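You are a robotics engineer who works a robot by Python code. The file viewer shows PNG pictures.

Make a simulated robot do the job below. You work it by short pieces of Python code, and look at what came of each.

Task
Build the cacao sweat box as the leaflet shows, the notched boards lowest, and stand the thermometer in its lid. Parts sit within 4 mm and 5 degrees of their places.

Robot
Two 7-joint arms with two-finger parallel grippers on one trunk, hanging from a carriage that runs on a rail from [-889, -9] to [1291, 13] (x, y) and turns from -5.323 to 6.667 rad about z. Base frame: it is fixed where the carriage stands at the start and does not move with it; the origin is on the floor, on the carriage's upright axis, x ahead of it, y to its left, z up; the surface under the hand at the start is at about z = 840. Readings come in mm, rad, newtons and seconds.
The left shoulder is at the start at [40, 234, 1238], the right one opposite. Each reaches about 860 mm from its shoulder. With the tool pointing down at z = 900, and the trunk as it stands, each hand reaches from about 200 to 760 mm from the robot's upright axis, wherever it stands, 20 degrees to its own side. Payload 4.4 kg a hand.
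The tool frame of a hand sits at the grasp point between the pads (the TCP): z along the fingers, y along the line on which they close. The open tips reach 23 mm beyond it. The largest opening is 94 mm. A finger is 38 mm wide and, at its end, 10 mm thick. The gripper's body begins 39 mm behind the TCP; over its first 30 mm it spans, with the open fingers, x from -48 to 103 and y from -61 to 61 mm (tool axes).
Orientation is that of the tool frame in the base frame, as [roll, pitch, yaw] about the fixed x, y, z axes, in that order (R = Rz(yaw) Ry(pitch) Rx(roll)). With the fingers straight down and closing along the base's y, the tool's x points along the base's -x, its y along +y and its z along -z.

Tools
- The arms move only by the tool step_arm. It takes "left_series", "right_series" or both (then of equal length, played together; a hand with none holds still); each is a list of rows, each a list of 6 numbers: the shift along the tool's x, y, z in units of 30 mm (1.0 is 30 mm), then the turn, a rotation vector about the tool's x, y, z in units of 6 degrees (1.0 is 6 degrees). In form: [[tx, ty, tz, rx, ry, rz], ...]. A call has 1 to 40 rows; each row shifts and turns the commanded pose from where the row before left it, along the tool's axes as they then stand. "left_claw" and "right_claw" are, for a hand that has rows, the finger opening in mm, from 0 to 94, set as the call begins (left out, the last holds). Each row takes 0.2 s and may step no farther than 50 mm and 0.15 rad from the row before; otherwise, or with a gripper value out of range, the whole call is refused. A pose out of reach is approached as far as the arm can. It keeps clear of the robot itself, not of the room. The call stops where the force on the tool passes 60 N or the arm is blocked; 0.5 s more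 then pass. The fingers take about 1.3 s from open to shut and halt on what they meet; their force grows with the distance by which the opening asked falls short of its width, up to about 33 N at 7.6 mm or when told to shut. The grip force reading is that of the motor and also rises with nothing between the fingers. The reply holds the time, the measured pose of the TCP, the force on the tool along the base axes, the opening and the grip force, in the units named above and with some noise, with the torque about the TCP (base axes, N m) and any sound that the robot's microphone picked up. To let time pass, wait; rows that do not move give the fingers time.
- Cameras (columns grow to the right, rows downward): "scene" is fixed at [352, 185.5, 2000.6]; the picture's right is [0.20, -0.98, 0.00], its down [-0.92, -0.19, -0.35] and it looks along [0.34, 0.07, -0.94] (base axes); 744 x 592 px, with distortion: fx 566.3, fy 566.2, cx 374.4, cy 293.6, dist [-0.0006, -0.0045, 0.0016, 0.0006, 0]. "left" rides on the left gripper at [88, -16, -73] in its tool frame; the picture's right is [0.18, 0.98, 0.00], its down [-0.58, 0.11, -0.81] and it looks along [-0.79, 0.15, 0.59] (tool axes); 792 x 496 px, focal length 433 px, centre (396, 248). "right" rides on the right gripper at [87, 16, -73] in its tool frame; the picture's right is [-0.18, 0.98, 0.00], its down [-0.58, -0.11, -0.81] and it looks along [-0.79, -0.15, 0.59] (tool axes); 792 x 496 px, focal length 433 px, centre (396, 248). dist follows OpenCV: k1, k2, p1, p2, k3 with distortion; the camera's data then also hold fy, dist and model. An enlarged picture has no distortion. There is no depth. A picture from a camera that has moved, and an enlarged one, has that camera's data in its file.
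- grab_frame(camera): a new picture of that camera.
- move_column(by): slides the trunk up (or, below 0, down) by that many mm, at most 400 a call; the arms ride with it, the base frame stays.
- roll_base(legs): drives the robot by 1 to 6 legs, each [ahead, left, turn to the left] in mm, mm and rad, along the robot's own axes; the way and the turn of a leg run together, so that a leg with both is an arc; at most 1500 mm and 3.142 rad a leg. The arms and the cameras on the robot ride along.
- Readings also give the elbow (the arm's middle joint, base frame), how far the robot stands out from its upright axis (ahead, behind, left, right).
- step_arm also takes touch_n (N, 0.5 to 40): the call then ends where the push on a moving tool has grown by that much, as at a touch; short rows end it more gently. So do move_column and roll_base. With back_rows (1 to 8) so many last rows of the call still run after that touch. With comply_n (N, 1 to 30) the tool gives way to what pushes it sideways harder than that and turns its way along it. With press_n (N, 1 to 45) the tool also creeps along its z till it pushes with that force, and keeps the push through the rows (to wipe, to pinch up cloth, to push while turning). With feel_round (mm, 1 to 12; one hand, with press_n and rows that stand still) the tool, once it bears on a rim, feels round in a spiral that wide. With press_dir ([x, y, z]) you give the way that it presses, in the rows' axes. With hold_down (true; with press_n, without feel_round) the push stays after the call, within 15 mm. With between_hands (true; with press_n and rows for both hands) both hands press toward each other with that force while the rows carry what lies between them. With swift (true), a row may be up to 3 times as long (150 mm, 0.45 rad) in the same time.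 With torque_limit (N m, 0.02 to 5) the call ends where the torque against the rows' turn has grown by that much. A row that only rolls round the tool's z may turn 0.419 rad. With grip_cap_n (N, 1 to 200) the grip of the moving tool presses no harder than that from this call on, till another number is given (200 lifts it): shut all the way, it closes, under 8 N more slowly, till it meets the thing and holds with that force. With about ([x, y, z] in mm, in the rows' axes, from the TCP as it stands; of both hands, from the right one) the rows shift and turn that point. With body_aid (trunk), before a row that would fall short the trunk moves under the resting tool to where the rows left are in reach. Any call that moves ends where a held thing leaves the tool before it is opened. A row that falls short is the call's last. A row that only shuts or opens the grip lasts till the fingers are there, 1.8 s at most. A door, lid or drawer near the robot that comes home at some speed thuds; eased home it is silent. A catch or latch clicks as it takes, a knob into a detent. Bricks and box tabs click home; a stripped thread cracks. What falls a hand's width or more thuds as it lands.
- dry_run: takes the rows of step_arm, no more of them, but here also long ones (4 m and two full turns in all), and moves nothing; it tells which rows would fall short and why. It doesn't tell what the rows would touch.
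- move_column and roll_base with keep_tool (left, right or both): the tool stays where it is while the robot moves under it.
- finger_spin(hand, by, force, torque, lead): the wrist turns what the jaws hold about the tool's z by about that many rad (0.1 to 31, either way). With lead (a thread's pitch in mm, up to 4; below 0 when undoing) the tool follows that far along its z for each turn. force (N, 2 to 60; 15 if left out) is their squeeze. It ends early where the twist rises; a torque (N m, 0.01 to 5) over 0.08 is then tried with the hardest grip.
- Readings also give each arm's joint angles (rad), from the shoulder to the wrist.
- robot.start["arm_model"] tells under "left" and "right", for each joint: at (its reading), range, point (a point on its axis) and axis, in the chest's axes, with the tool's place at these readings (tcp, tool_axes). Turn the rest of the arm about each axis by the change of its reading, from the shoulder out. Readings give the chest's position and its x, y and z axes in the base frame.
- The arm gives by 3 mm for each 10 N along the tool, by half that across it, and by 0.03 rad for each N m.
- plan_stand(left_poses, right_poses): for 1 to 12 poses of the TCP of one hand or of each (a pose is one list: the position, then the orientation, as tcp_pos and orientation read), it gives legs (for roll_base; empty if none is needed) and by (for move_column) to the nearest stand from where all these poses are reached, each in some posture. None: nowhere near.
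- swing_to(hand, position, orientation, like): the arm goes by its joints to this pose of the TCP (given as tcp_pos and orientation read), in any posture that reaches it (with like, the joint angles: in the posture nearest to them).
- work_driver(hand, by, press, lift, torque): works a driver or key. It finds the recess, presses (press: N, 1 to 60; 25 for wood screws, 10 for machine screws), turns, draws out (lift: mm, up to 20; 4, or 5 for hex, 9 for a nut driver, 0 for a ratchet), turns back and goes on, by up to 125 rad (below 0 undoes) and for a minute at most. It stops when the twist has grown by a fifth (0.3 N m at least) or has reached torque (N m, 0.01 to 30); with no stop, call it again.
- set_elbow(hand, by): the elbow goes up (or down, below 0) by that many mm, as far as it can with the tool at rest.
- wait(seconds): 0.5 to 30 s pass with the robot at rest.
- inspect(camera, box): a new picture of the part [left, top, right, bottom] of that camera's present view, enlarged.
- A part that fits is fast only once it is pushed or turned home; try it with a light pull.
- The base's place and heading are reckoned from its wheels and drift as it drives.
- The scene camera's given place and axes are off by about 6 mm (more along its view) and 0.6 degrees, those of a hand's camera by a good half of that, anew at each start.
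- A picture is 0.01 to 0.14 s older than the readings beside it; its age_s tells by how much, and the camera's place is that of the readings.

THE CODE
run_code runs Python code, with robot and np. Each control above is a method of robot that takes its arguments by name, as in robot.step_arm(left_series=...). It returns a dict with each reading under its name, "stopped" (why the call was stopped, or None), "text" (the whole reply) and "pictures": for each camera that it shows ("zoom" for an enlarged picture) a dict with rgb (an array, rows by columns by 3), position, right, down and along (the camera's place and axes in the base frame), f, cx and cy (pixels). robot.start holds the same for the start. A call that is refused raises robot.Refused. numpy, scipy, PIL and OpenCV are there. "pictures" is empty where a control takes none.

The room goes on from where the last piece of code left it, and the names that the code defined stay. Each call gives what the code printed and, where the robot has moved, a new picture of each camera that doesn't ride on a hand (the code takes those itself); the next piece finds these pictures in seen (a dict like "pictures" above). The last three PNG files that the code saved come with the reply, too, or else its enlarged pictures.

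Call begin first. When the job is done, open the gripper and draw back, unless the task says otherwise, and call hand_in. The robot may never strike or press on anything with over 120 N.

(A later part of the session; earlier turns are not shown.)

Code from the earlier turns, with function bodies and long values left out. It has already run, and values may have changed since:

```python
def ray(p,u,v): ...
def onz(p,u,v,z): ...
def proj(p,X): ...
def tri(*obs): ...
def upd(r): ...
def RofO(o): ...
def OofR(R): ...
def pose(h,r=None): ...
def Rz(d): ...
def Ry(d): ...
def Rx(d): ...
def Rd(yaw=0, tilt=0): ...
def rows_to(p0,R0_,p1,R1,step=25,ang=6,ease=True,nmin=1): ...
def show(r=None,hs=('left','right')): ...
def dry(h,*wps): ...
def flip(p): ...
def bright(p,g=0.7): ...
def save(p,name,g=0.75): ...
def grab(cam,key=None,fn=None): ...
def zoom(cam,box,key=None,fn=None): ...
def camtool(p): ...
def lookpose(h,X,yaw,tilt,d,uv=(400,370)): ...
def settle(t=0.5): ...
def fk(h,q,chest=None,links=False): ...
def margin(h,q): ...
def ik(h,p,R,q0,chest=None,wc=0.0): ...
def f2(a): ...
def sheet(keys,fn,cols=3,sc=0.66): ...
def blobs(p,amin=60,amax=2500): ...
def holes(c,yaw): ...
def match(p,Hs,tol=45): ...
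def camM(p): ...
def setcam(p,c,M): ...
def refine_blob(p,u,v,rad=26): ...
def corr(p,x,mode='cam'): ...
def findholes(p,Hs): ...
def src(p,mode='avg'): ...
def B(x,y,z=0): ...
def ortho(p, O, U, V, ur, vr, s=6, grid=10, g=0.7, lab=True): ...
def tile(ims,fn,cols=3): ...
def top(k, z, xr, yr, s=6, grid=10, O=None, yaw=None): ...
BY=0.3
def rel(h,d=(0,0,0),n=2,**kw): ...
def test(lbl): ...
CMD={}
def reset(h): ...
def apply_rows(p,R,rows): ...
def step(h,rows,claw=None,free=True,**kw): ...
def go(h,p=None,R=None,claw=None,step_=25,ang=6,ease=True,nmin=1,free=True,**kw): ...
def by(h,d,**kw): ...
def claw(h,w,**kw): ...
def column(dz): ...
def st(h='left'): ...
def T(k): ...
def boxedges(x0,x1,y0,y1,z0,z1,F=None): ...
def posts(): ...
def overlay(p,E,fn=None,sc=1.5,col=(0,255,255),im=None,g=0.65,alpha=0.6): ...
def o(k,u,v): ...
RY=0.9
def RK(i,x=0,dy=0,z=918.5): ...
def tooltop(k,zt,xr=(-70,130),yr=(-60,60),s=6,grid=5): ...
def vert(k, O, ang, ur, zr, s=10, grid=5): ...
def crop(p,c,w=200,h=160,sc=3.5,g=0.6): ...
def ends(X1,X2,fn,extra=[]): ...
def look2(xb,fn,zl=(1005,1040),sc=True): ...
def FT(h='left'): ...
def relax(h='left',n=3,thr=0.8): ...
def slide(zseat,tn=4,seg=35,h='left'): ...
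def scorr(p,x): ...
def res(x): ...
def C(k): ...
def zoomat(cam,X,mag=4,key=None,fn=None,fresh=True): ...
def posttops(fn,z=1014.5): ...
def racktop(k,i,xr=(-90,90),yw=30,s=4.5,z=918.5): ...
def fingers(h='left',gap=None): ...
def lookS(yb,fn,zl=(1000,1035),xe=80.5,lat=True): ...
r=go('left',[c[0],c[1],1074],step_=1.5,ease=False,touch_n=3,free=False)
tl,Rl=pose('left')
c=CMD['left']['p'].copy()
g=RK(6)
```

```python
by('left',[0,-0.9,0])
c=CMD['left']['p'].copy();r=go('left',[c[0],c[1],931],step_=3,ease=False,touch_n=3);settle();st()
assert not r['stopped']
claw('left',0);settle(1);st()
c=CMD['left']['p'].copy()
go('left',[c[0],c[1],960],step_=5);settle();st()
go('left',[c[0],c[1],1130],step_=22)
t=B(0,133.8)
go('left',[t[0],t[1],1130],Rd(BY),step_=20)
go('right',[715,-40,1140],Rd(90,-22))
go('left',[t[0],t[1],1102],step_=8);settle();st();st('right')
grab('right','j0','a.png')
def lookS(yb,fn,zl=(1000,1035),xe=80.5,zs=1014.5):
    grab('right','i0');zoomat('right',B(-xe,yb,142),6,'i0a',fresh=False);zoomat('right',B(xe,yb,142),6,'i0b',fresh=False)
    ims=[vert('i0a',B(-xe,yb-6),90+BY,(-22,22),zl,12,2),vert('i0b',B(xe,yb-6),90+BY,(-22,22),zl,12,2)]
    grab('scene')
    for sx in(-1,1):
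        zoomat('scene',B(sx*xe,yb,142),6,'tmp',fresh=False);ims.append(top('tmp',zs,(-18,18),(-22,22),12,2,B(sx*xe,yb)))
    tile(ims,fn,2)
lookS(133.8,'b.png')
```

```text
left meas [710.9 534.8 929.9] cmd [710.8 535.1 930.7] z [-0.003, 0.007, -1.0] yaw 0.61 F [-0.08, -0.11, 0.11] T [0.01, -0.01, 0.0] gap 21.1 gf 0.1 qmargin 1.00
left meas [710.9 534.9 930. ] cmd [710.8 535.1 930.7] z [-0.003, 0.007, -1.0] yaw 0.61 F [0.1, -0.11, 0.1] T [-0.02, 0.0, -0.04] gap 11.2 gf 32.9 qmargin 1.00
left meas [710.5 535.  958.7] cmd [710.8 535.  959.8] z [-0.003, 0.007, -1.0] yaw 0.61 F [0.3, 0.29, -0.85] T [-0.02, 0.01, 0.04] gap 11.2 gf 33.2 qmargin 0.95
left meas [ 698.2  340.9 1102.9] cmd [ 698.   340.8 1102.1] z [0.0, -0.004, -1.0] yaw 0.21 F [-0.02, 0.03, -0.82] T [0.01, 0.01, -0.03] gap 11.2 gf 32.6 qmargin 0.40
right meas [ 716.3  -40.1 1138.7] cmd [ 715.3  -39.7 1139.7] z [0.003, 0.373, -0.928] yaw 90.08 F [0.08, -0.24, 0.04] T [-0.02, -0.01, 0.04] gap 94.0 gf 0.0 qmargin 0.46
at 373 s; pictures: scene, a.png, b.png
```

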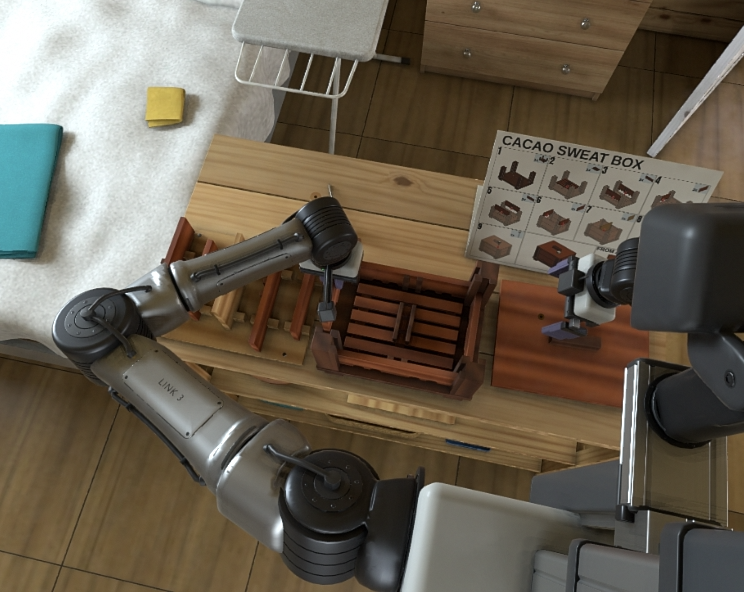

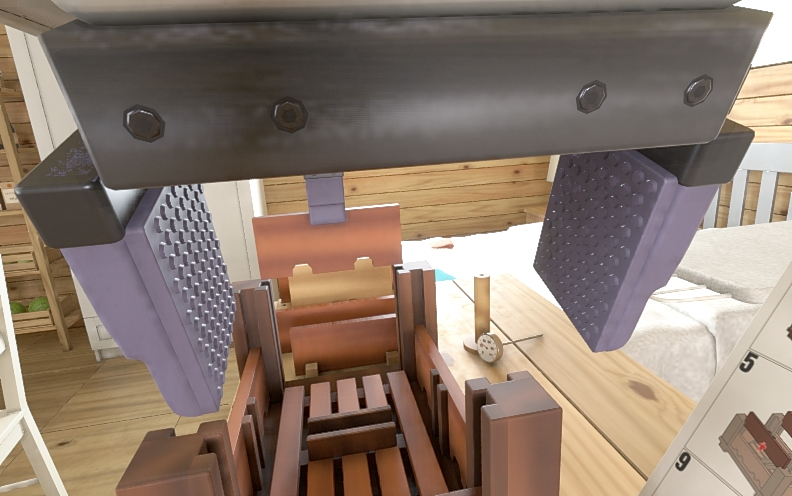

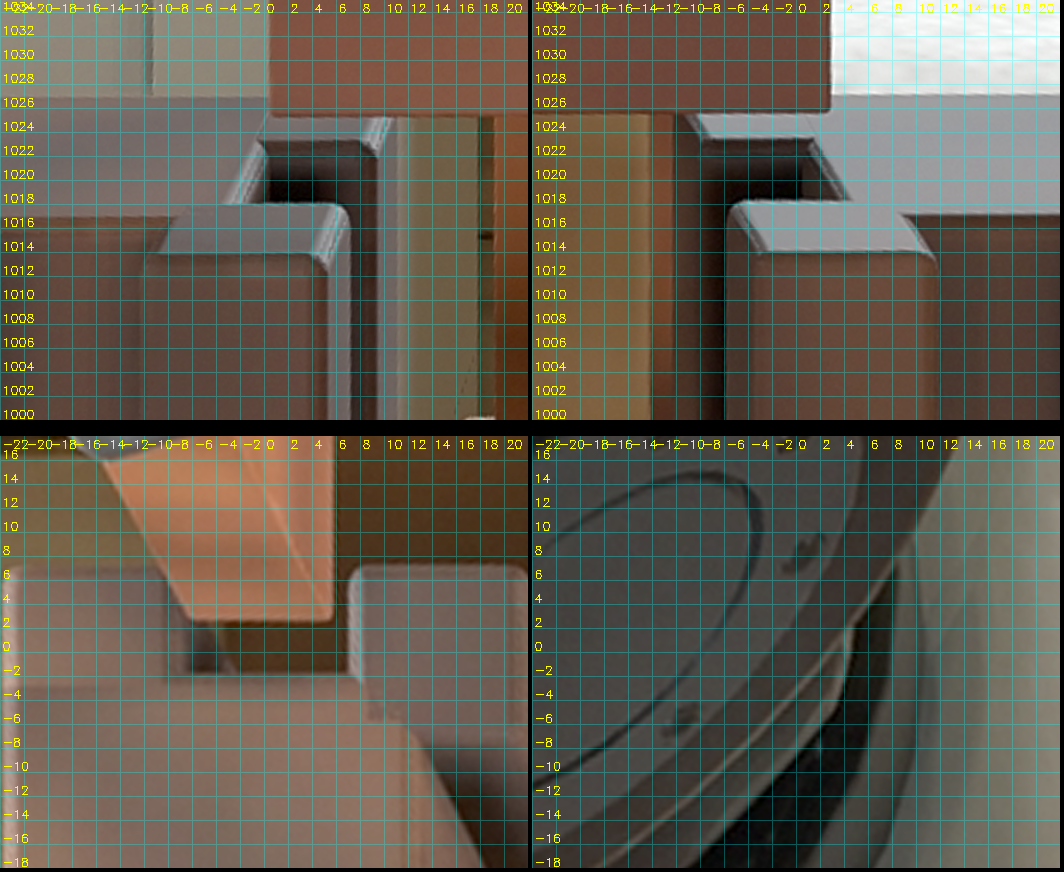

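```python
by('left',[-1.0,0.8,0],free=False)
c=CMD['left']['p'].copy()
r=go('left',[c[0],c[1],1084],step_=1.5,ease=False,touch_n=3,free=False);settle();st()
if not r['stopped']: slide(875.4+80.5)
grab('right','j1','a.png')
```

```text
left meas [ 699.7  341.4 1083. ] cmd [ 697.   341.6 1084. ] z [0.0, -0.004, -1.0] yaw 0.21 F [0.02, -0.12, -0.96] T [-0.01, 0.01, 0.01] gap 11.2 gf 33.2 qmargin 0.43
left meas [ 697.1  342.3 1048.8] cmd [ 697.   341.6 1049. ] z [0.0, -0.004, -1.0] yaw 0.21 F [-0.23, -0.05, -0.85] T [0.02, 0.04, 0.03] gap 11.2 gf 33.7 qmargin 0.47
left meas [ 696.9  340.7 1013.4] cmd [ 697.   341.6 1014. ] z [0.0, -0.004, -1.0] yaw 0.21 F [0.18, -0.19, -0.9] T [-0.02, -0.02, 0.01] gap 11.2 gf 32.9 qmargin 0.52
left meas [698.1 340.1 978. ] cmd [697.  341.6 979. ] z [0.0, -0.004, -1.0] yaw 0.21 F [0.6, -0.26, -0.8] T [0.02, -0.02, 0.01] gap 11.2 gf 33.3 qmargin 0.59
left meas [697.9 341.3 964.6] cmd [697.  341.6 964.9] z [0.0, -0.004, -1.0] yaw 0.21 F [0.25, 0.0, -1.0] T [0.0, 0.0, 0.02] gap 11.2 gf 32.9 qmargin 0.62
STOP: stopped in row 8 (left hand): the force on the tool changed by as much as was asked; the commanded pose now lies on the row's line, as far along as the tool got
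left meas [698.6 341.7 957.2] cmd [698.6 341.7 957.2] z [-0.001, 0.001, -1.0] yaw 0.49 F [-0.29, 2.36, -0.22] T [0.05, 0.05, 0.13] gap 11.2 gf 32.7 qmargin 0.63
expected seat 955.9
at 388 s; pictures: scene, a.png
```

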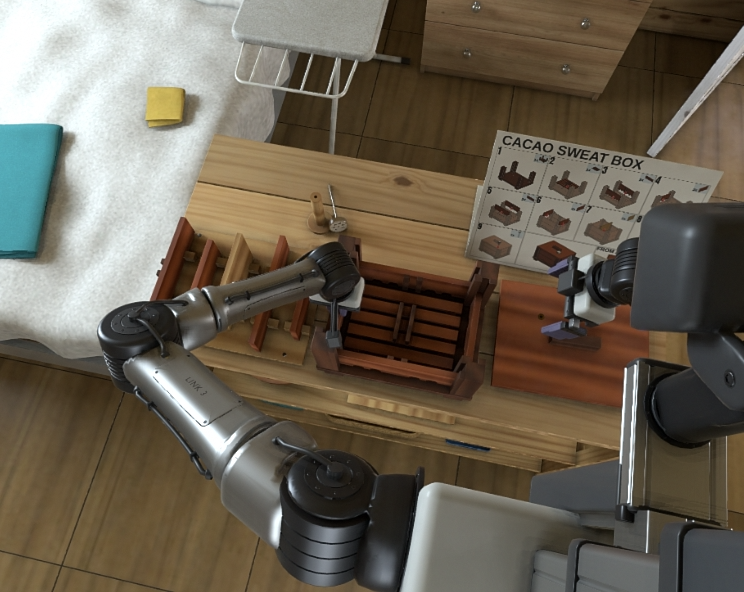

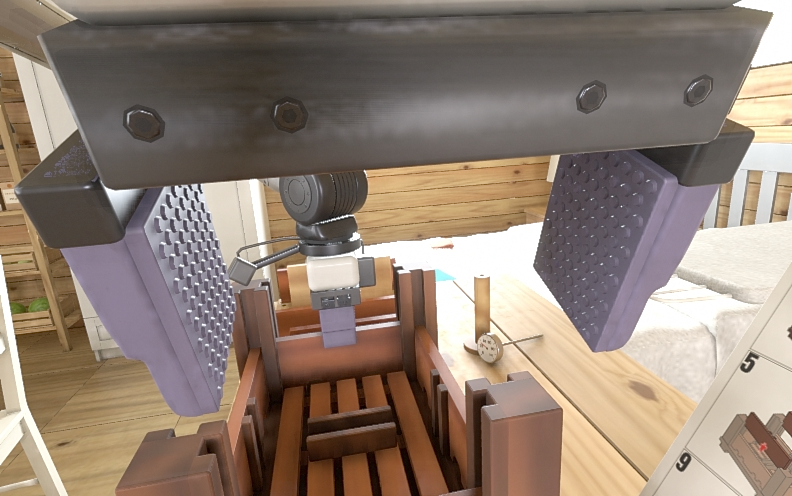

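```python
relax()
claw('left',22);st()
c=CMD['left']['p'].copy()
go('left',[c[0],c[1],985],step_=6);go('left',[c[0],c[1],1080])
g=RK(7,0,3.5)
go('left',[g[0]-0.7,g[1]-0.6,1080],Rd(RY),claw=27)
go('left',[g[0]-0.7,g[1]-0.6,960]);settle();st();print(g)
zoom('left',[264,300,560,486],'b7az')
tile([tooltop('b7az',CMD['left']['p'][2]-918.5,(-45,35),(-40,40),7)],'b.png',1)
zoomat('scene',B(0,0,60),3.2,None,'c.png')
```

```text
relax [0.0, 0.94, 0.0] 0.16 -> [0.05, -0.02, 0.18] [0.01, 0.05, 0.03]
left meas [697.8 341.9 956.4] cmd [698.6 342.6 957.2] z [0.0, -0.001, -1.0] yaw 0.21 F [-0.15, 0.25, 0.32] T [0.01, -0.03, -0.02] gap 22.3 gf 0.1 qmargin 0.64
left meas [711.3 501.  960.1] cmd [710.6 501.  960. ] z [-0.001, -0.002, -1.0] yaw 1.29 F [-0.35, -0.33, 0.28] T [-0.01, 0.0, 0.01] gap 27.1 gf 0.1 qmargin 0.91
[711.1 501.7 918.5]
at 399 s; pictures: scene, b.png, c.png
```

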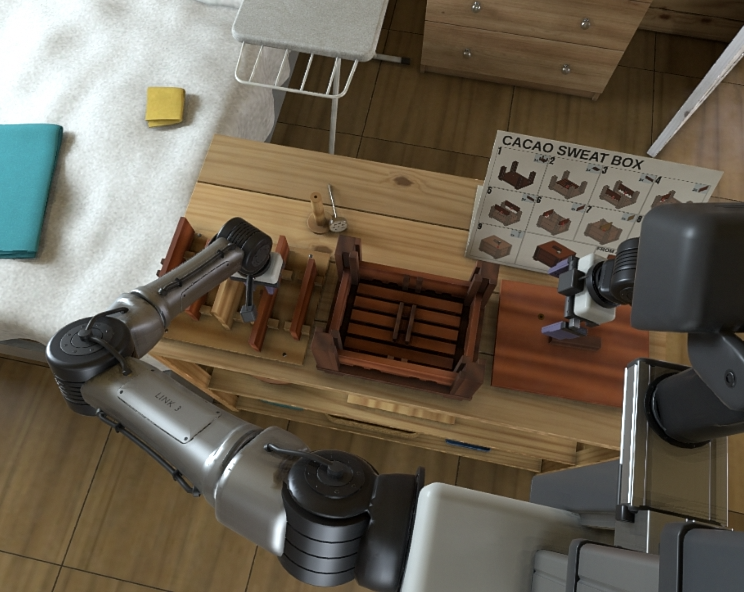

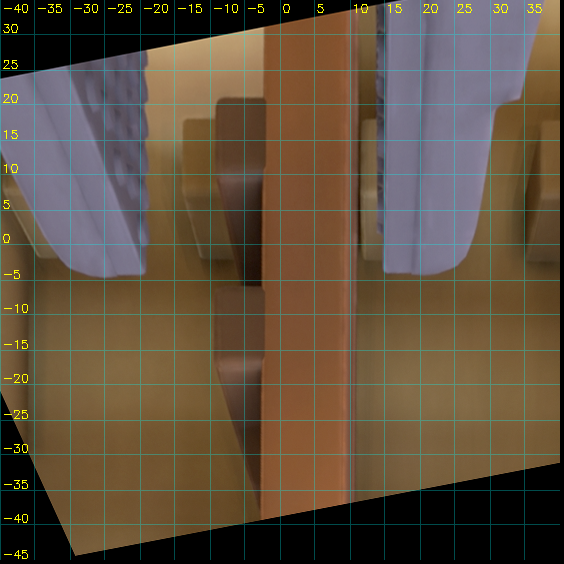

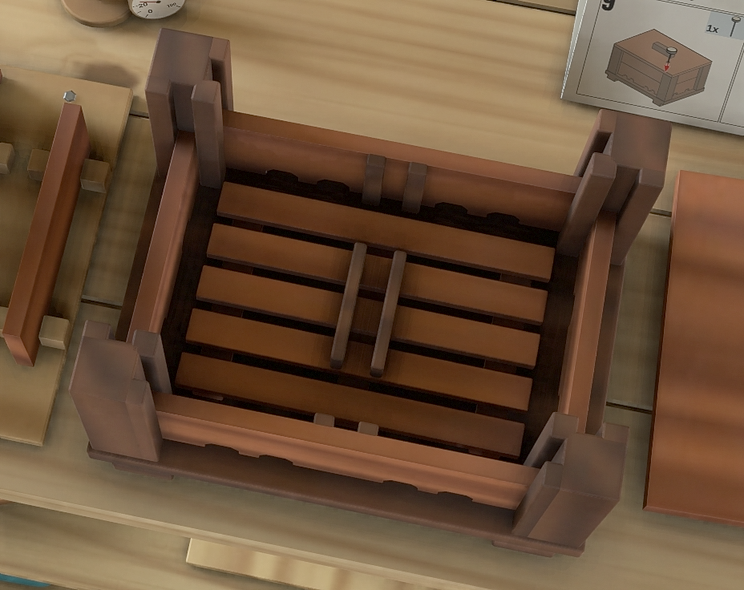

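```python
go('left',None,Rd(RY-0.2))
c=CMD['left']['p'].copy();r=go('left',[c[0],c[1],923.5],step_=4,ease=False,touch_n=3);settle();st()
assert not r['stopped']
claw('left',0);settle(1);st()
c=CMD['left']['p'].copy()
go('left',[c[0],c[1],950],step_=5);settle();st()
go('right',[840,-80,1115],Rd(90,-20))
go('left',[c[0],c[1],1125],step_=22)
t=B(91.5,0)
go('left',[t[0],t[1],1125],Rd(90+BY),step_=20,ang=6)
go('left',[t[0],t[1],1094],step_=8);settle();st();st('right')
look2(95,'a.png')
```

```text
left meas [710.9 502.2 923.5] cmd [710.8 501.2 923.5] z [-0.001, -0.004, -1.0] yaw 1.29 F [0.06, 0.05, 0.13] T [-0.03, 0.04, 0.01] gap 27.1 gf 0.2 qmargin 0.98
left meas [710.9 502.2 923.5] cmd [710.8 501.2 923.5] z [-0.002, -0.005, -1.0] yaw 0.66 F [0.24, 0.04, 0.1] T [0.0, -0.02, 0.02] gap 18.9 gf 32.8 qmargin 0.98
left meas [709.1 501.9 948.6] cmd [710.5 501.3 949.9] z [-0.002, -0.0, -1.0] yaw 0.89 F [0.29, 0.09, -1.42] T [0.01, 0.01, -0.03] gap 18.9 gf 33.4 qmargin 0.93
left meas [ 790.7  208.5 1093.2] cmd [ 790.3  207.6 1093.8] z [0.001, 0.002, -1.0] yaw 90.33 F [0.18, -0.05, -1.19] T [0.0, 0.03, -0.02] gap 18.9 gf 33.0 qmargin 0.35
right meas [ 839.8  -80.6 1114.3] cmd [ 839.9  -80.1 1114.9] z [0.001, 0.341, -0.94] yaw 89.98 F [0.03, 0.34, 0.06] T [-0.01, 0.01, -0.01] gap 94.0 gf 0.1 qmargin 0.90
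at 419 s; pictures: scene, a.png
```

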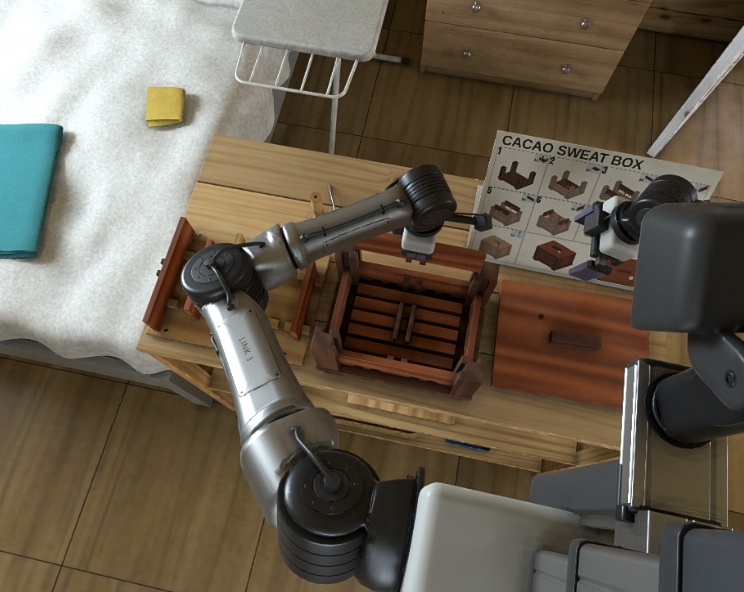

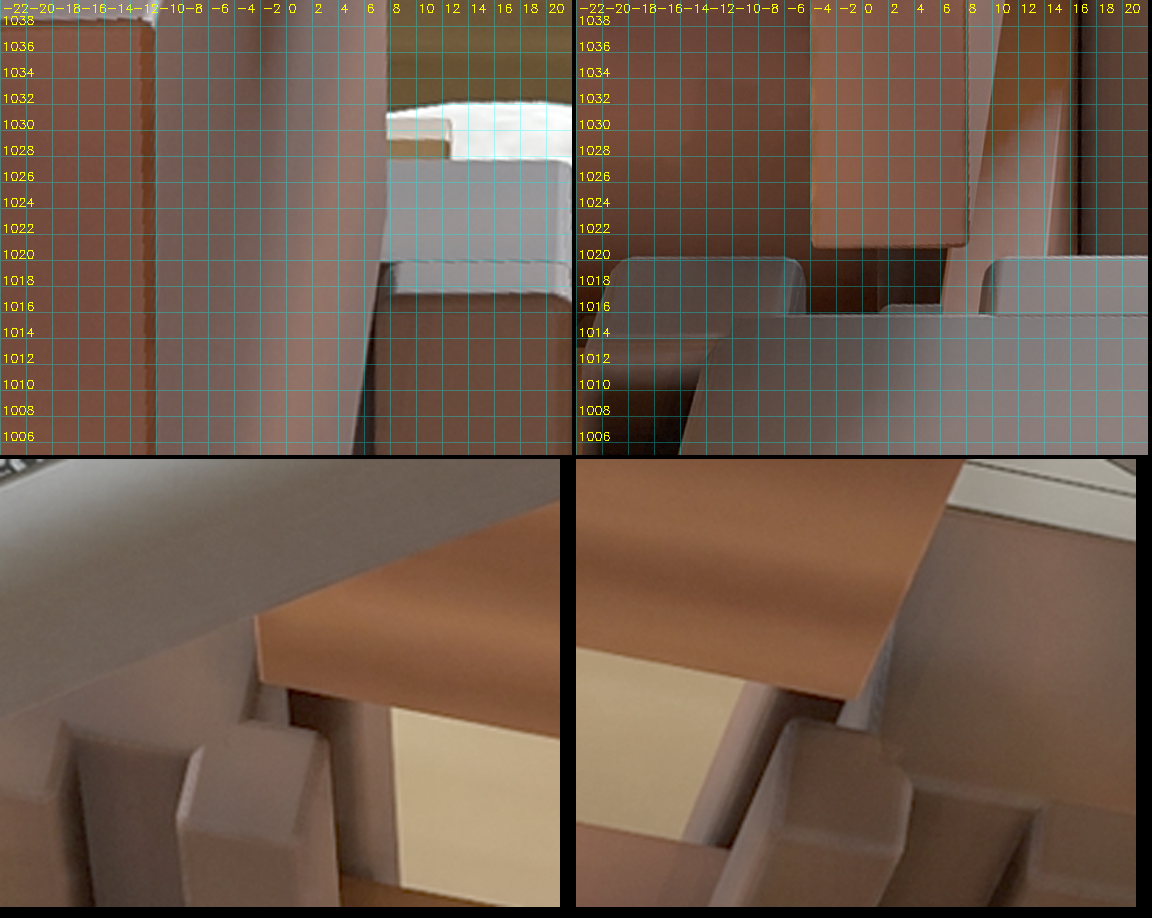

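```python
go('left',CMD['left']['p']+[-0.8,-0.4,0],Rz(0.4)@CMD['left']['R'],free=False)
c=CMD['left']['p'].copy()
r=go('left',[c[0],c[1],1076],step_=1.5,ease=False,touch_n=3,free=False);settle();st()
if not r['stopped']: slide(875.4+73.5+69)
grab('right','j1','a.png')
```

```text
left meas [ 789.9  207.5 1074.7] cmd [ 789.5  207.2 1076. ] z [0.002, 0.003, -1.0] yaw 90.85 F [-0.44, 0.41, -1.33] T [0.04, 0.04, 0.0] gap 18.9 gf 33.0 qmargin 0.38
left meas [ 790.   207.6 1040.7] cmd [ 789.5  207.2 1041. ] z [0.003, 0.0, -1.0] yaw 90.68 F [0.39, 0.01, -0.96] T [-0.01, 0.0, -0.07] gap 18.9 gf 33.2 qmargin 0.45
left meas [ 789.7  205.4 1026.3] cmd [ 789.5  207.2 1026.9] z [0.004, 0.002, -1.0] yaw 90.56 F [2.82, -0.36, -1.24] T [0.02, -0.06, -0.13] gap 18.9 gf 33.2 qmargin 0.45
  relax [1.13, 0.0, 0.0] -0.16 -> [-0.03, -0.31, -1.06] [0.01, 0.0, 0.01]
STOP: stopped in row 8 (left hand): the force on the tool changed by as much as was asked; the commanded pose now lies on the row's line, as far along as the tool got
left meas [ 791.3  208.9 1018.7] cmd [ 791.3  208.9 1018.7] z [0.002, -0.001, -1.0] yaw 90.79 F [0.04, 0.17, 0.28] T [-0.06, 0.0, -0.02] gap 18.9 gf 33.1 qmargin 0.46
expected seat 1017.9
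at 430 s; pictures: scene, a.png
```

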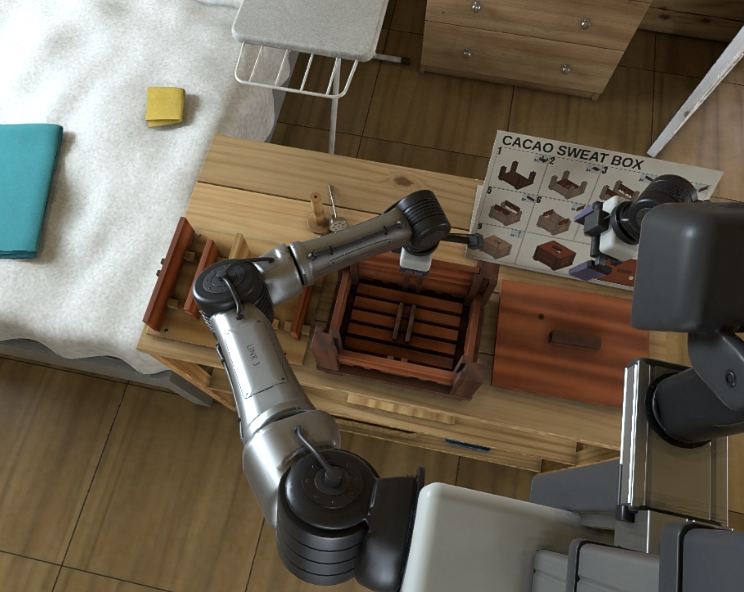

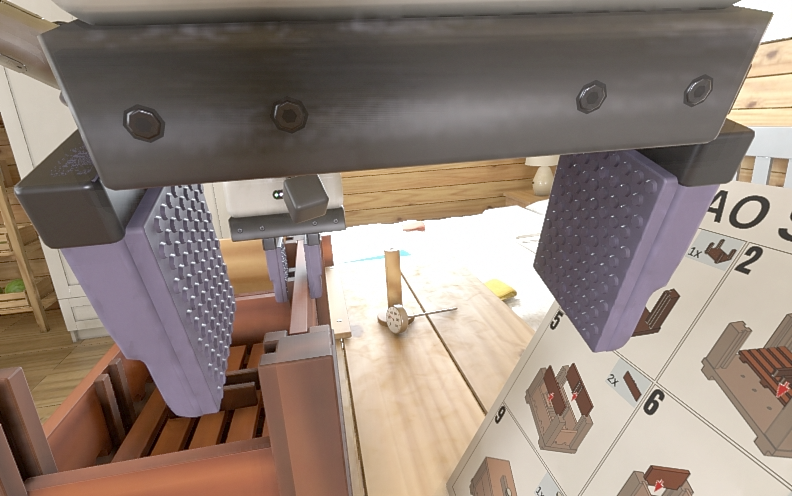

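```python
claw('left',29);st()
c=CMD['left']['p'].copy()
go('left',[c[0],c[1],1045],step_=6);go('left',[c[0],c[1],1100])
go('right',[700,-120,1160],Rd(90,-20))
g=RK(1,0,3.5)
go('left',[g[0],600,1100],Rd(RY),claw=27,ang=8)
column(-40)
print(dry('left',([g[0],g[1],1060],Rd(RY)),([g[0],g[1],923],Rd(RY))))
go('left',[g[0],g[1],1060],Rd(RY))
go('left',[g[0],g[1],960],Rd(RY));settle();st();print(g)
zoom('left',[264,300,560,486],'b1az')
tile([tooltop('b1az',CMD['left']['p'][2]-918.5,(-45,35),(-40,40),7)],'b.png',1)
```

```text
left meas [ 790.9  208.9 1018.7] cmd [ 791.3  208.9 1018.7] z [0.002, -0.001, -1.0] yaw 90.79 F [0.36, 0.01, -0.22] T [-0.03, -0.01, -0.02] gap 28.5 gf 0.1 qmargin 0.46
every row is in reach
left meas [705.6 721.6 959.1] cmd [706.9 722.9 959.5] z [0.005, -0.0, -1.0] yaw 0.72 F [0.02, -0.2, 0.18] T [0.02, -0.03, 0.03] gap 26.6 gf 0.0 qmargin 0.85
[707.6 723.7 918.5]
at 448 s; pictures: scene, b.png
```

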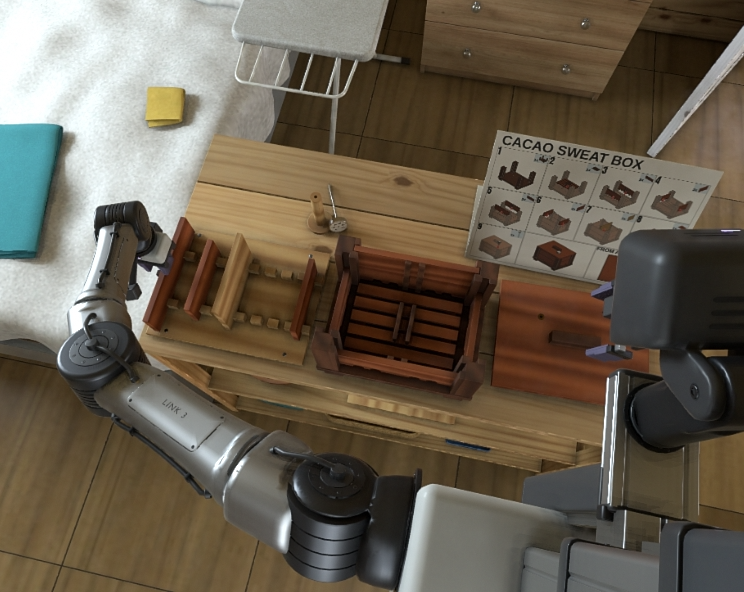

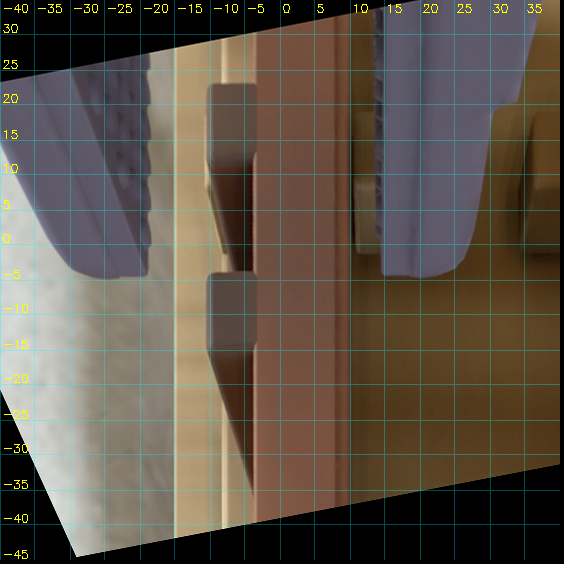

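```python
by('left',[1.8,1.2,0],free=False)
c=CMD['left']['p'].copy();r=go('left',[c[0],c[1],923.5],step_=4,ease=False,touch_n=3);settle();st()
assert not r['stopped']
claw('left',0);settle(1);st()
c=CMD['left']['p'].copy()
go('left',[c[0],c[1],950],step_=5);settle();st()
go('left',[c[0],c[1],1060],step_=22)
column(60)
go('right',[590,-85,1110],Rd(90,-20))
t=B(-91.5,0)
go('left',[t[0]+20,t[1]+200,1125],Rd(-55),step_=20,ang=6)
go('left',[t[0],t[1],1120],Rd(-90+BY+0.3),step_=20,ang=6)
go('left',[t[0],t[1],1094],step_=8);settle();st();st('right')
look2(-95,'a.png')
```

```text
left meas [710.2 724.9 924.3] cmd [709.2 724.3 923.7] z [0.005, -0.0, -1.0] yaw 0.72 F [-0.44, 0.48, -0.48] T [-0.01, 0.02, -0.01] gap 26.6 gf 0.1 qmargin 0.74
left meas [710.3 724.5 924.2] cmd [709.2 724.3 923.7] z [0.004, 0.001, -1.0] yaw 0.72 F [0.23, -1.1, 0.2] T [-0.02, -0.02, -0.03] gap 18.8 gf 33.3 qmargin 0.74
left meas [710.5 725.4 950.7] cmd [709.5 724.5 950.2] z [0.006, 0.003, -1.0] yaw 0.84 F [-0.05, 0.02, -0.92] T [0.02, 0.03, 0.05] gap 18.8 gf 32.8 qmargin 0.83
left meas [ 606.2  206.6 1094.4] cmd [ 606.8  206.6 1094.2] z [0.005, -0.006, -1.0] yaw -89.36 F [-0.17, -0.05, -1.11] T [-0.02, 0.03, -0.01] gap 18.8 gf 32.6 qmargin 0.12
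right meas [ 589.6  -82.7 1110.8] cmd [ 589.9  -83.8 1110.4] z [0.001, 0.341, -0.94] yaw 89.98 F [-0.11, -0.28, -0.32] T [-0.03, -0.02, 0.04] gap 94.0 gf 0.0 qmargin 0.10
at 472 s; pictures: scene, a.png
```

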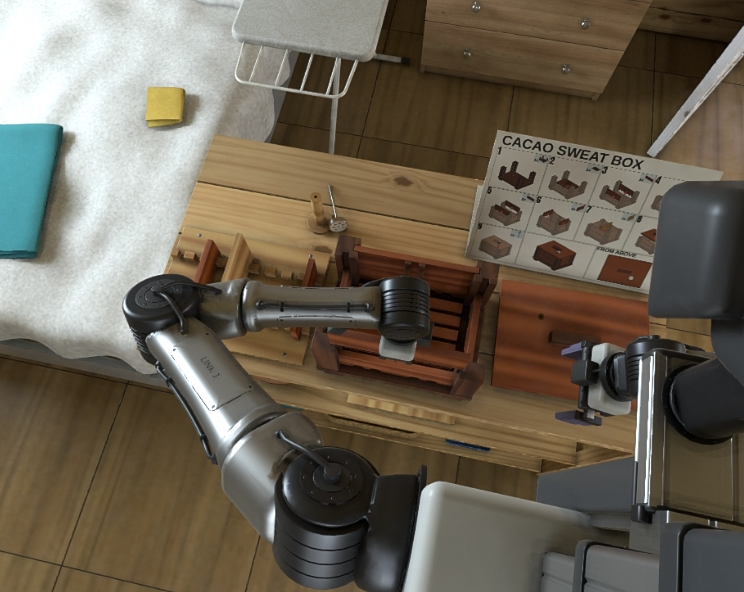

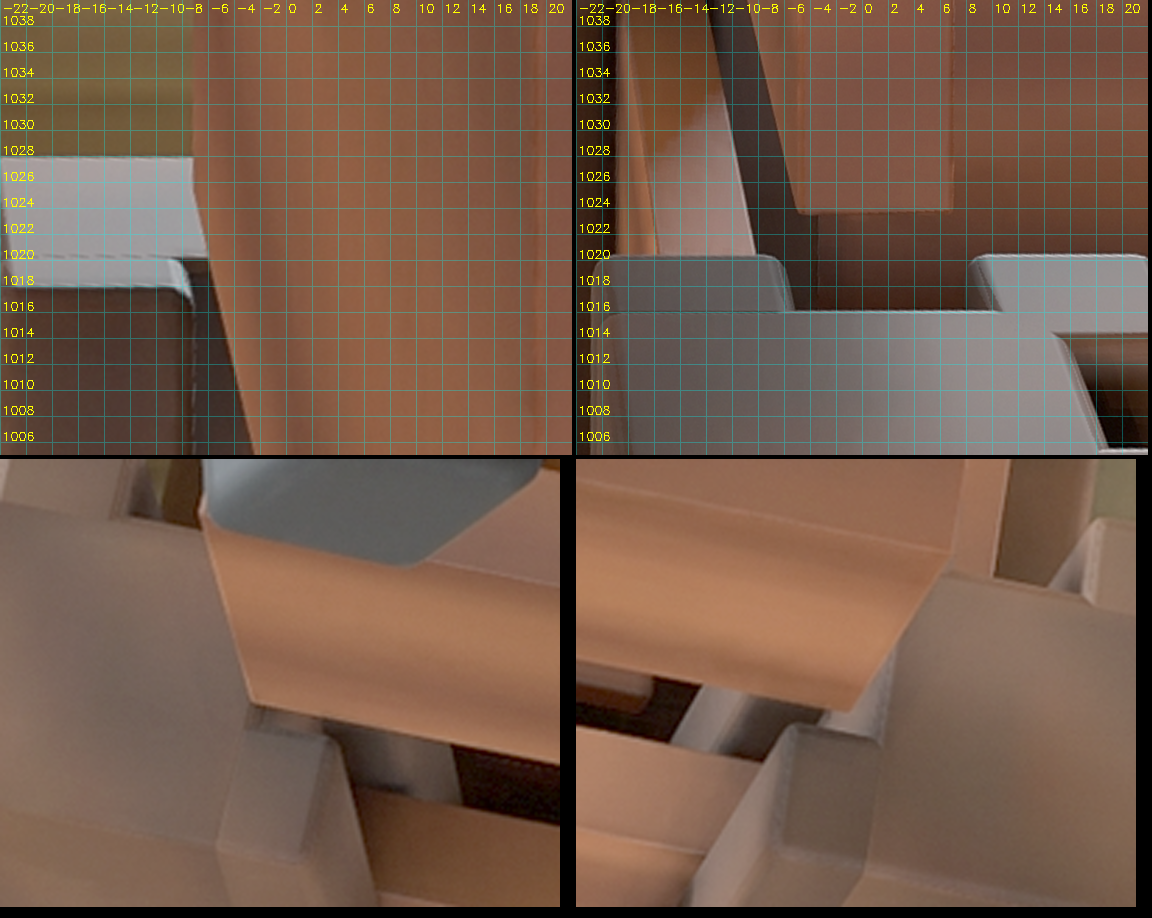

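```python
by('left',[0.8,-1.7,0],free=False)
c=CMD['left']['p'].copy()
r=go('left',[c[0],c[1],1076],step_=1.5,ease=False,touch_n=3,free=False);settle();st()
if not r['stopped']: slide(875.4+73.5+69)
grab('right','j1','a.png')
```

```text
left meas [ 609.   204.7 1076.2] cmd [ 607.6  204.9 1076. ] z [0.001, 0.003, -1.0] yaw -89.42 F [-0.04, -0.06, -1.59] T [0.03, -0.01, -0.02] gap 18.8 gf 32.7 qmargin 0.15
left meas [ 607.9  203.4 1041.3] cmd [ 607.6  204.9 1041. ] z [0.001, 0.003, -1.0] yaw -89.53 F [-0.19, 0.17, -1.72] T [-0.02, -0.01, 0.02] gap 18.8 gf 32.9 qmargin 0.22
left meas [ 607.6  203.7 1025.9] cmd [ 607.6  204.9 1026.9] z [-0.002, 0.003, -1.0] yaw -89.53 F [-2.47, 0.65, -0.57] T [0.0, 0.01, 0.01] gap 18.8 gf 32.8 qmargin 0.25
  relax [-0.99, 0.26, 0.0] 0 -> [-0.07, 0.09, -1.1] [0.01, 0.0, -0.04]
STOP: stopped in row 7 (left hand): the force on the tool changed by as much as was asked; the commanded pose now lies on the row's line, as far along as the tool got
left meas [ 607.4  204.9 1020.2] cmd [ 607.4  204.9 1020.2] z [0.001, -0.005, -1.0] yaw -89.47 F [0.56, 0.1, 0.2] T [-0.02, 0.02, 0.02] gap 18.8 gf 32.9 qmargin 0.26
expected seat 1017.9
at 482 s; pictures: scene, a.png
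```

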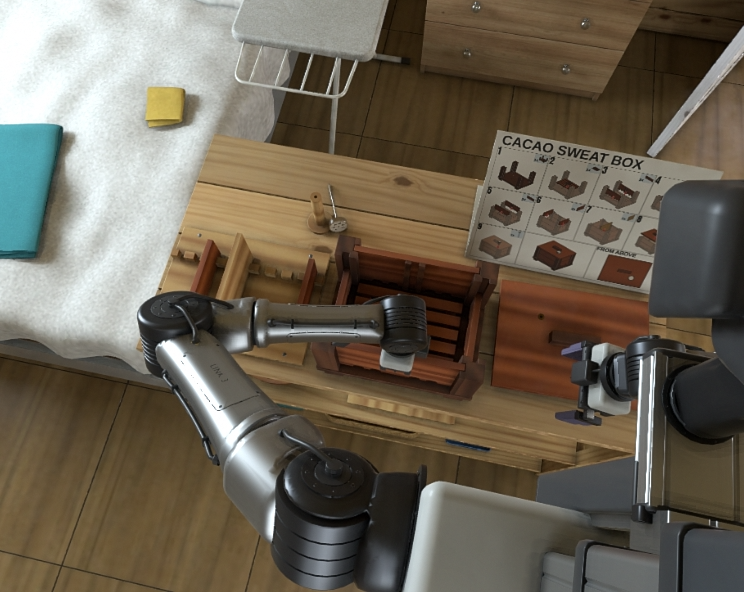

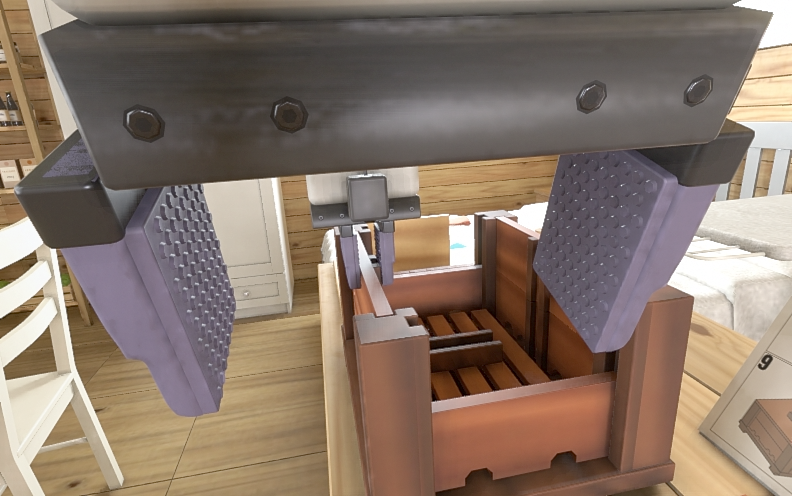

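```python
claw('left',29);st()
c=CMD['left']['p'].copy()
go('left',[c[0],c[1],1045],step_=6);go('left',[c[0],c[1],1090])
go('right',[715,-210,1130],Rd(90,-22))
g=RK(3)
go('left',[g[0],g[1],1090],Rd(RY),claw=22,ang=8)
column(-30)
go('left',[g[0],g[1],958],Rd(RY));settle();st();print(g)
zoom('left',[264,200,560,496],'b3az')
tile([tooltop('b3az',CMD['left']['p'][2]-918.5,(-45,95),(-40,40),6)],'b.png',1)
```

```text
left meas [ 607.4  204.9 1020.2] cmd [ 607.4  204.9 1020.2] z [0.001, -0.005, -1.0] yaw -89.47 F [-0.31, -0.05, 0.27] T [0.0, -0.02, 0.02] gap 29.0 gf 0.0 qmargin 0.26
left meas [709.2 646.4 958.1] cmd [709.  646.4 958. ] z [0.006, 0.003, -1.0] yaw 1.07 F [-0.35, -0.03, -0.26] T [-0.01, 0.0, -0.04] gap 21.7 gf 0.1 qmargin 0.95
[708.8 646.2 918.5]
at 498 s; pictures: scene, b.png
```

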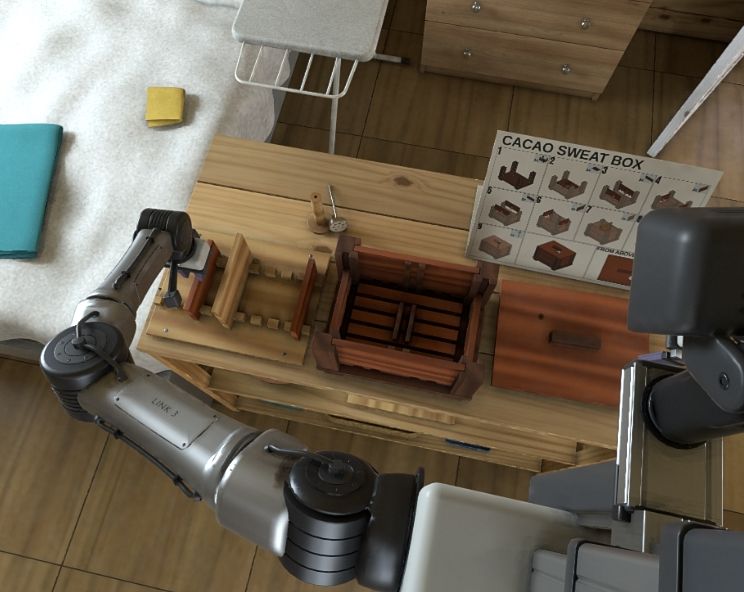

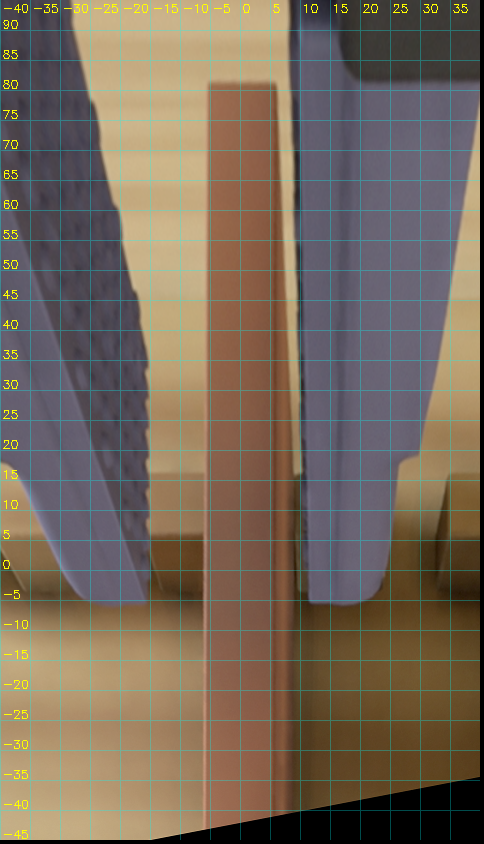

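```python
c=CMD['left']['p'].copy();r=go('left',[c[0],c[1],923.5],step_=4,ease=False,touch_n=3);settle();st()
assert not r['stopped']
claw('left',0);settle(1);st()
c=CMD['left']['p'].copy()
go('left',[c[0],c[1],950],step_=5);settle();st()
go('left',[c[0],c[1],1125],step_=22)
t=B(0,-135.8)
go('left',[t[0],t[1],1125],Rd(BY+0.1),step_=22)
go('left',[t[0],t[1],1094],step_=8);settle();st();st('right')
grab('right','j0','a.png')
lookS(-135.8,'b.png')
```

```text
left meas [709.3 644.9 923.2] cmd [709.1 645.9 923.4] z [0.006, 0.003, -1.0] yaw 1.07 F [0.03, 0.76, 0.12] T [-0.01, 0.0, 0.01] gap 21.7 gf 0.1 qmargin 1.00
left meas [709.3 645.1 923.3] cmd [709.1 645.9 923.4] z [0.005, 0.004, -1.0] yaw 1.01 F [0.03, 0.46, 0.08] T [0.03, 0.0, -0.04] gap 11.5 gf 33.0 qmargin 1.00
left meas [709.2 646.3 949. ] cmd [709.2 646.  949.8] z [0.005, 0.002, -1.0] yaw 1.07 F [-0.03, -0.28, -0.56] T [-0.01, 0.01, -0.04] gap 11.5 gf 33.1 qmargin 0.96
left meas [ 701.1   70.6 1091.4] cmd [ 699.9   71.  1093.3] z [-0.001, 0.002, -1.0] yaw 0.55 F [-0.06, 0.07, -0.74] T [0.01, 0.01, 0.02] gap 11.5 gf 32.8 qmargin 0.28
right meas [ 714.9 -209.9 1100.5] cmd [ 714.8 -210.  1101. ] z [0.001, 0.376, -0.926] yaw 90.01 F [0.11, 0.14, 0.09] T [-0.01, -0.02, -0.04] gap 94.0 gf 0.0 qmargin 0.42
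at 517 s; pictures: scene, a.png, b.png
```

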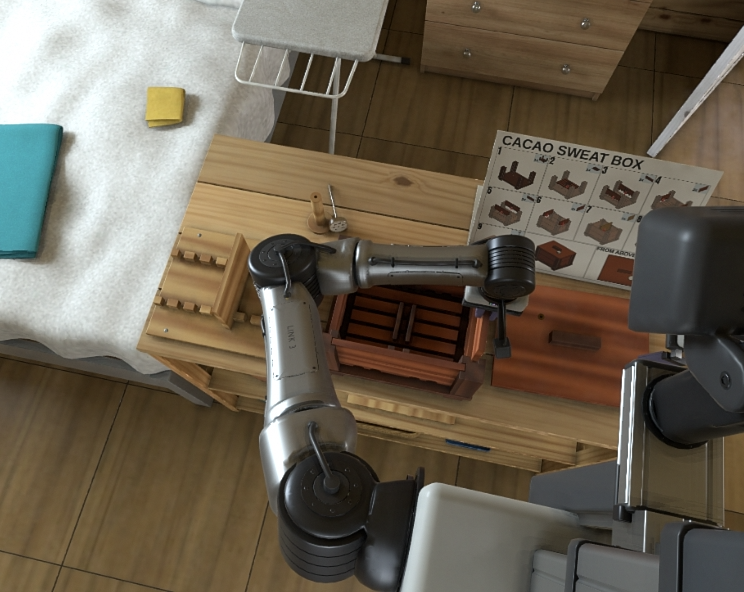

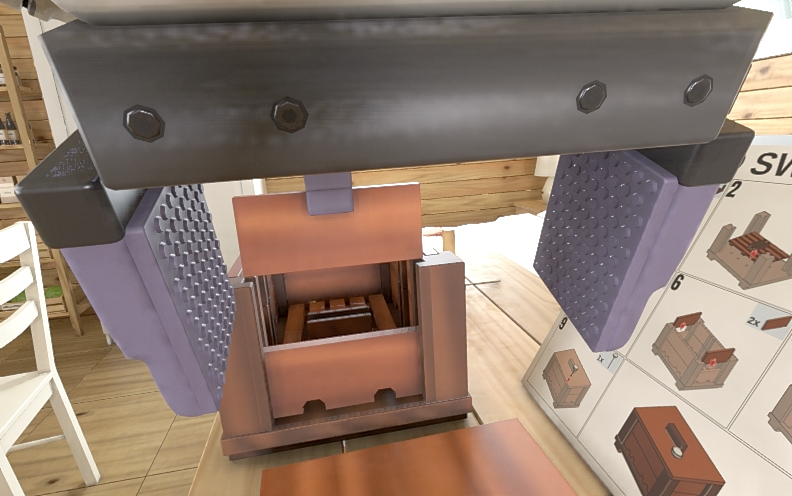

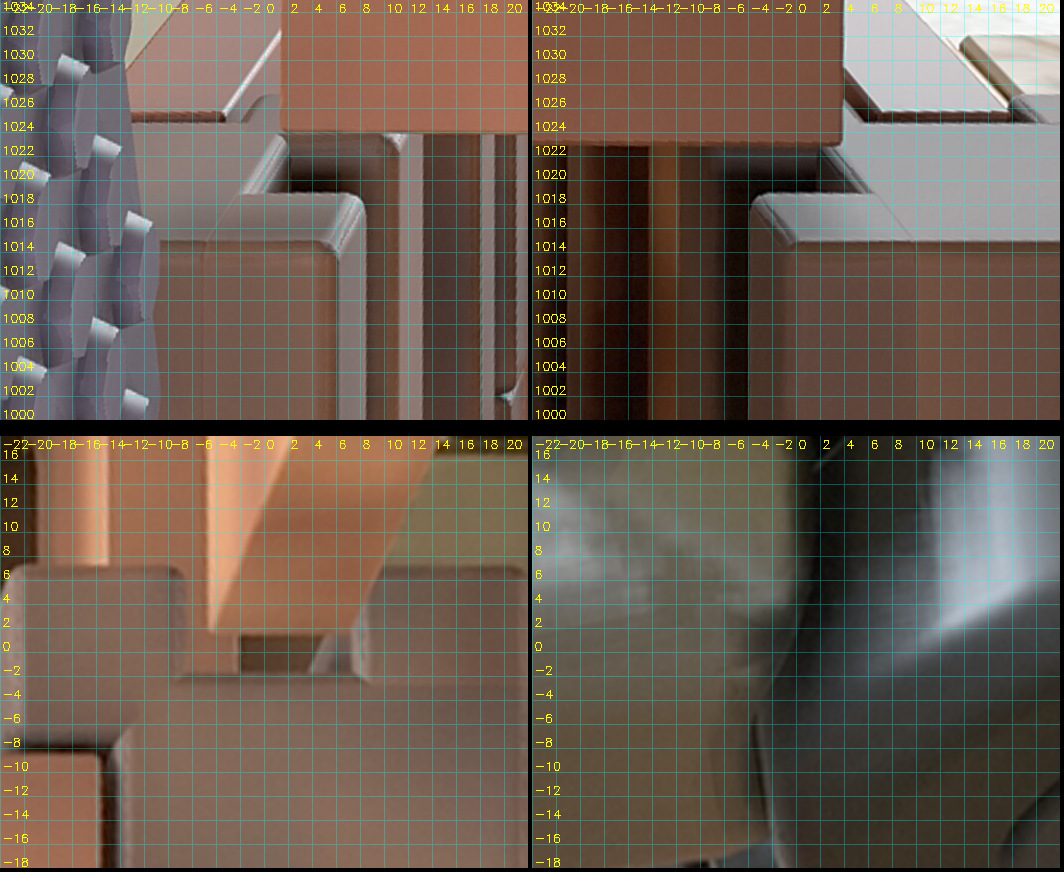

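```python
by('left',[-0.3,0.3,0],free=False)
c=CMD['left']['p'].copy()
r=go('left',[c[0],c[1],1076],step_=1.5,ease=False,touch_n=3,free=False);settle();st()
if not r['stopped']: slide(1019)
grab('right','j1','a.png')
```

```text
STOP: stopped in row 11 (left hand): the force on the tool changed by as much as was asked; the commanded pose now lies on the row's line, as far along as the tool got
left meas [ 703.    71.3 1079.7] cmd [ 702.9   71.4 1079.6] z [-0.001, -0.0, -1.0] yaw 0.55 F [-0.29, -0.63, -1.1] T [-0.05, 0.01, 0.0] gap 11.5 gf 32.7 qmargin 0.30
at 521 s; pictures: scene, a.png
```

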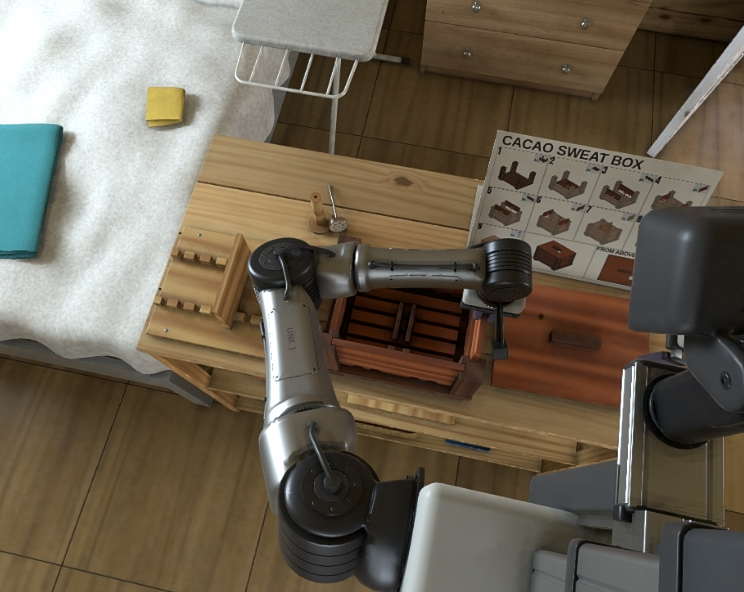

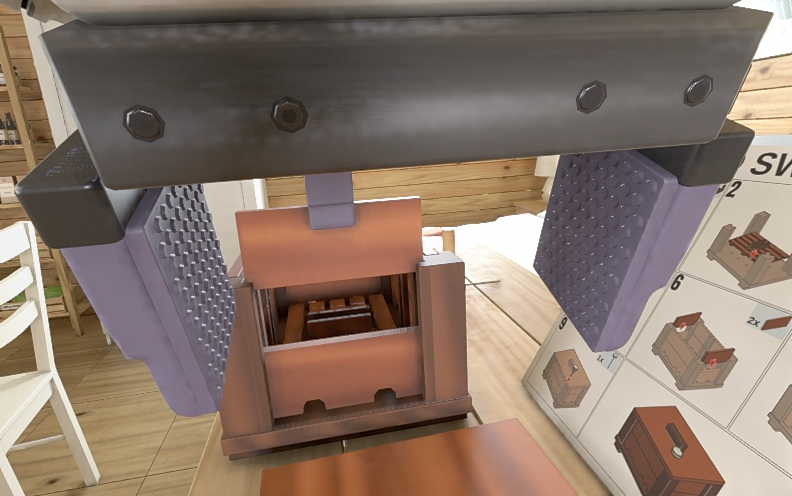

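```python
by('left',[-1.0,-0.3,0],free=False);settle();st()
slide(1019)
grab('right','j1','a.png')
```

```text
left meas [ 700.2   73.  1080. ] cmd [ 701.9   71.1 1079.6] z [-0.001, 0.002, -1.0] yaw 0.55 F [0.25, 0.44, -0.99] T [0.02, 0.01, 0.01] gap 11.5 gf 32.8 qmargin 0.30
left meas [ 700.4   72.3 1046.4] cmd [ 701.9   71.1 1044.6] z [-0.002, -0.003, -1.0] yaw 0.66 F [0.16, -1.23, -0.77] T [-0.05, 0.0, 0.0] gap 11.5 gf 33.0 qmargin 0.35
  relax [0.0, -0.49, 0.0] 0 -> [1.67, -0.22, -0.42] [-0.01, -0.06, 0.0]
  relax [0.67, 0.0, 0.0] 0 -> [1.04, 0.02, -0.52] [0.01, -0.05, 0.0]
  relax [0.42, 0.0, 0.0] 0 -> [0.12, -0.4, -0.82] [-0.04, 0.02, -0.04]
left meas [ 700.9   72.6 1029.6] cmd [ 703.    70.6 1028. ] z [-0.002, 0.002, -1.0] yaw 0.61 F [0.48, -0.17, -0.86] T [0.0, 0.03, 0.0] gap 11.5 gf 32.4 qmargin 0.38
STOP: stopped in row 10 (left hand): the force on the tool changed by as much as was asked; the commanded pose now lies on the row's line, as far along as the tool got
left meas [ 700.3   72.3 1019.9] cmd [ 700.2   72.3 1019.9] z [0.001, 0.002, -1.0] yaw 0.61 F [-0.19, -1.71, 0.48] T [0.01, -0.13, 0.0] gap 11.5 gf 32.6 qmargin 0.39
expected seat 1019
at 531 s; pictures: scene, a.png
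```

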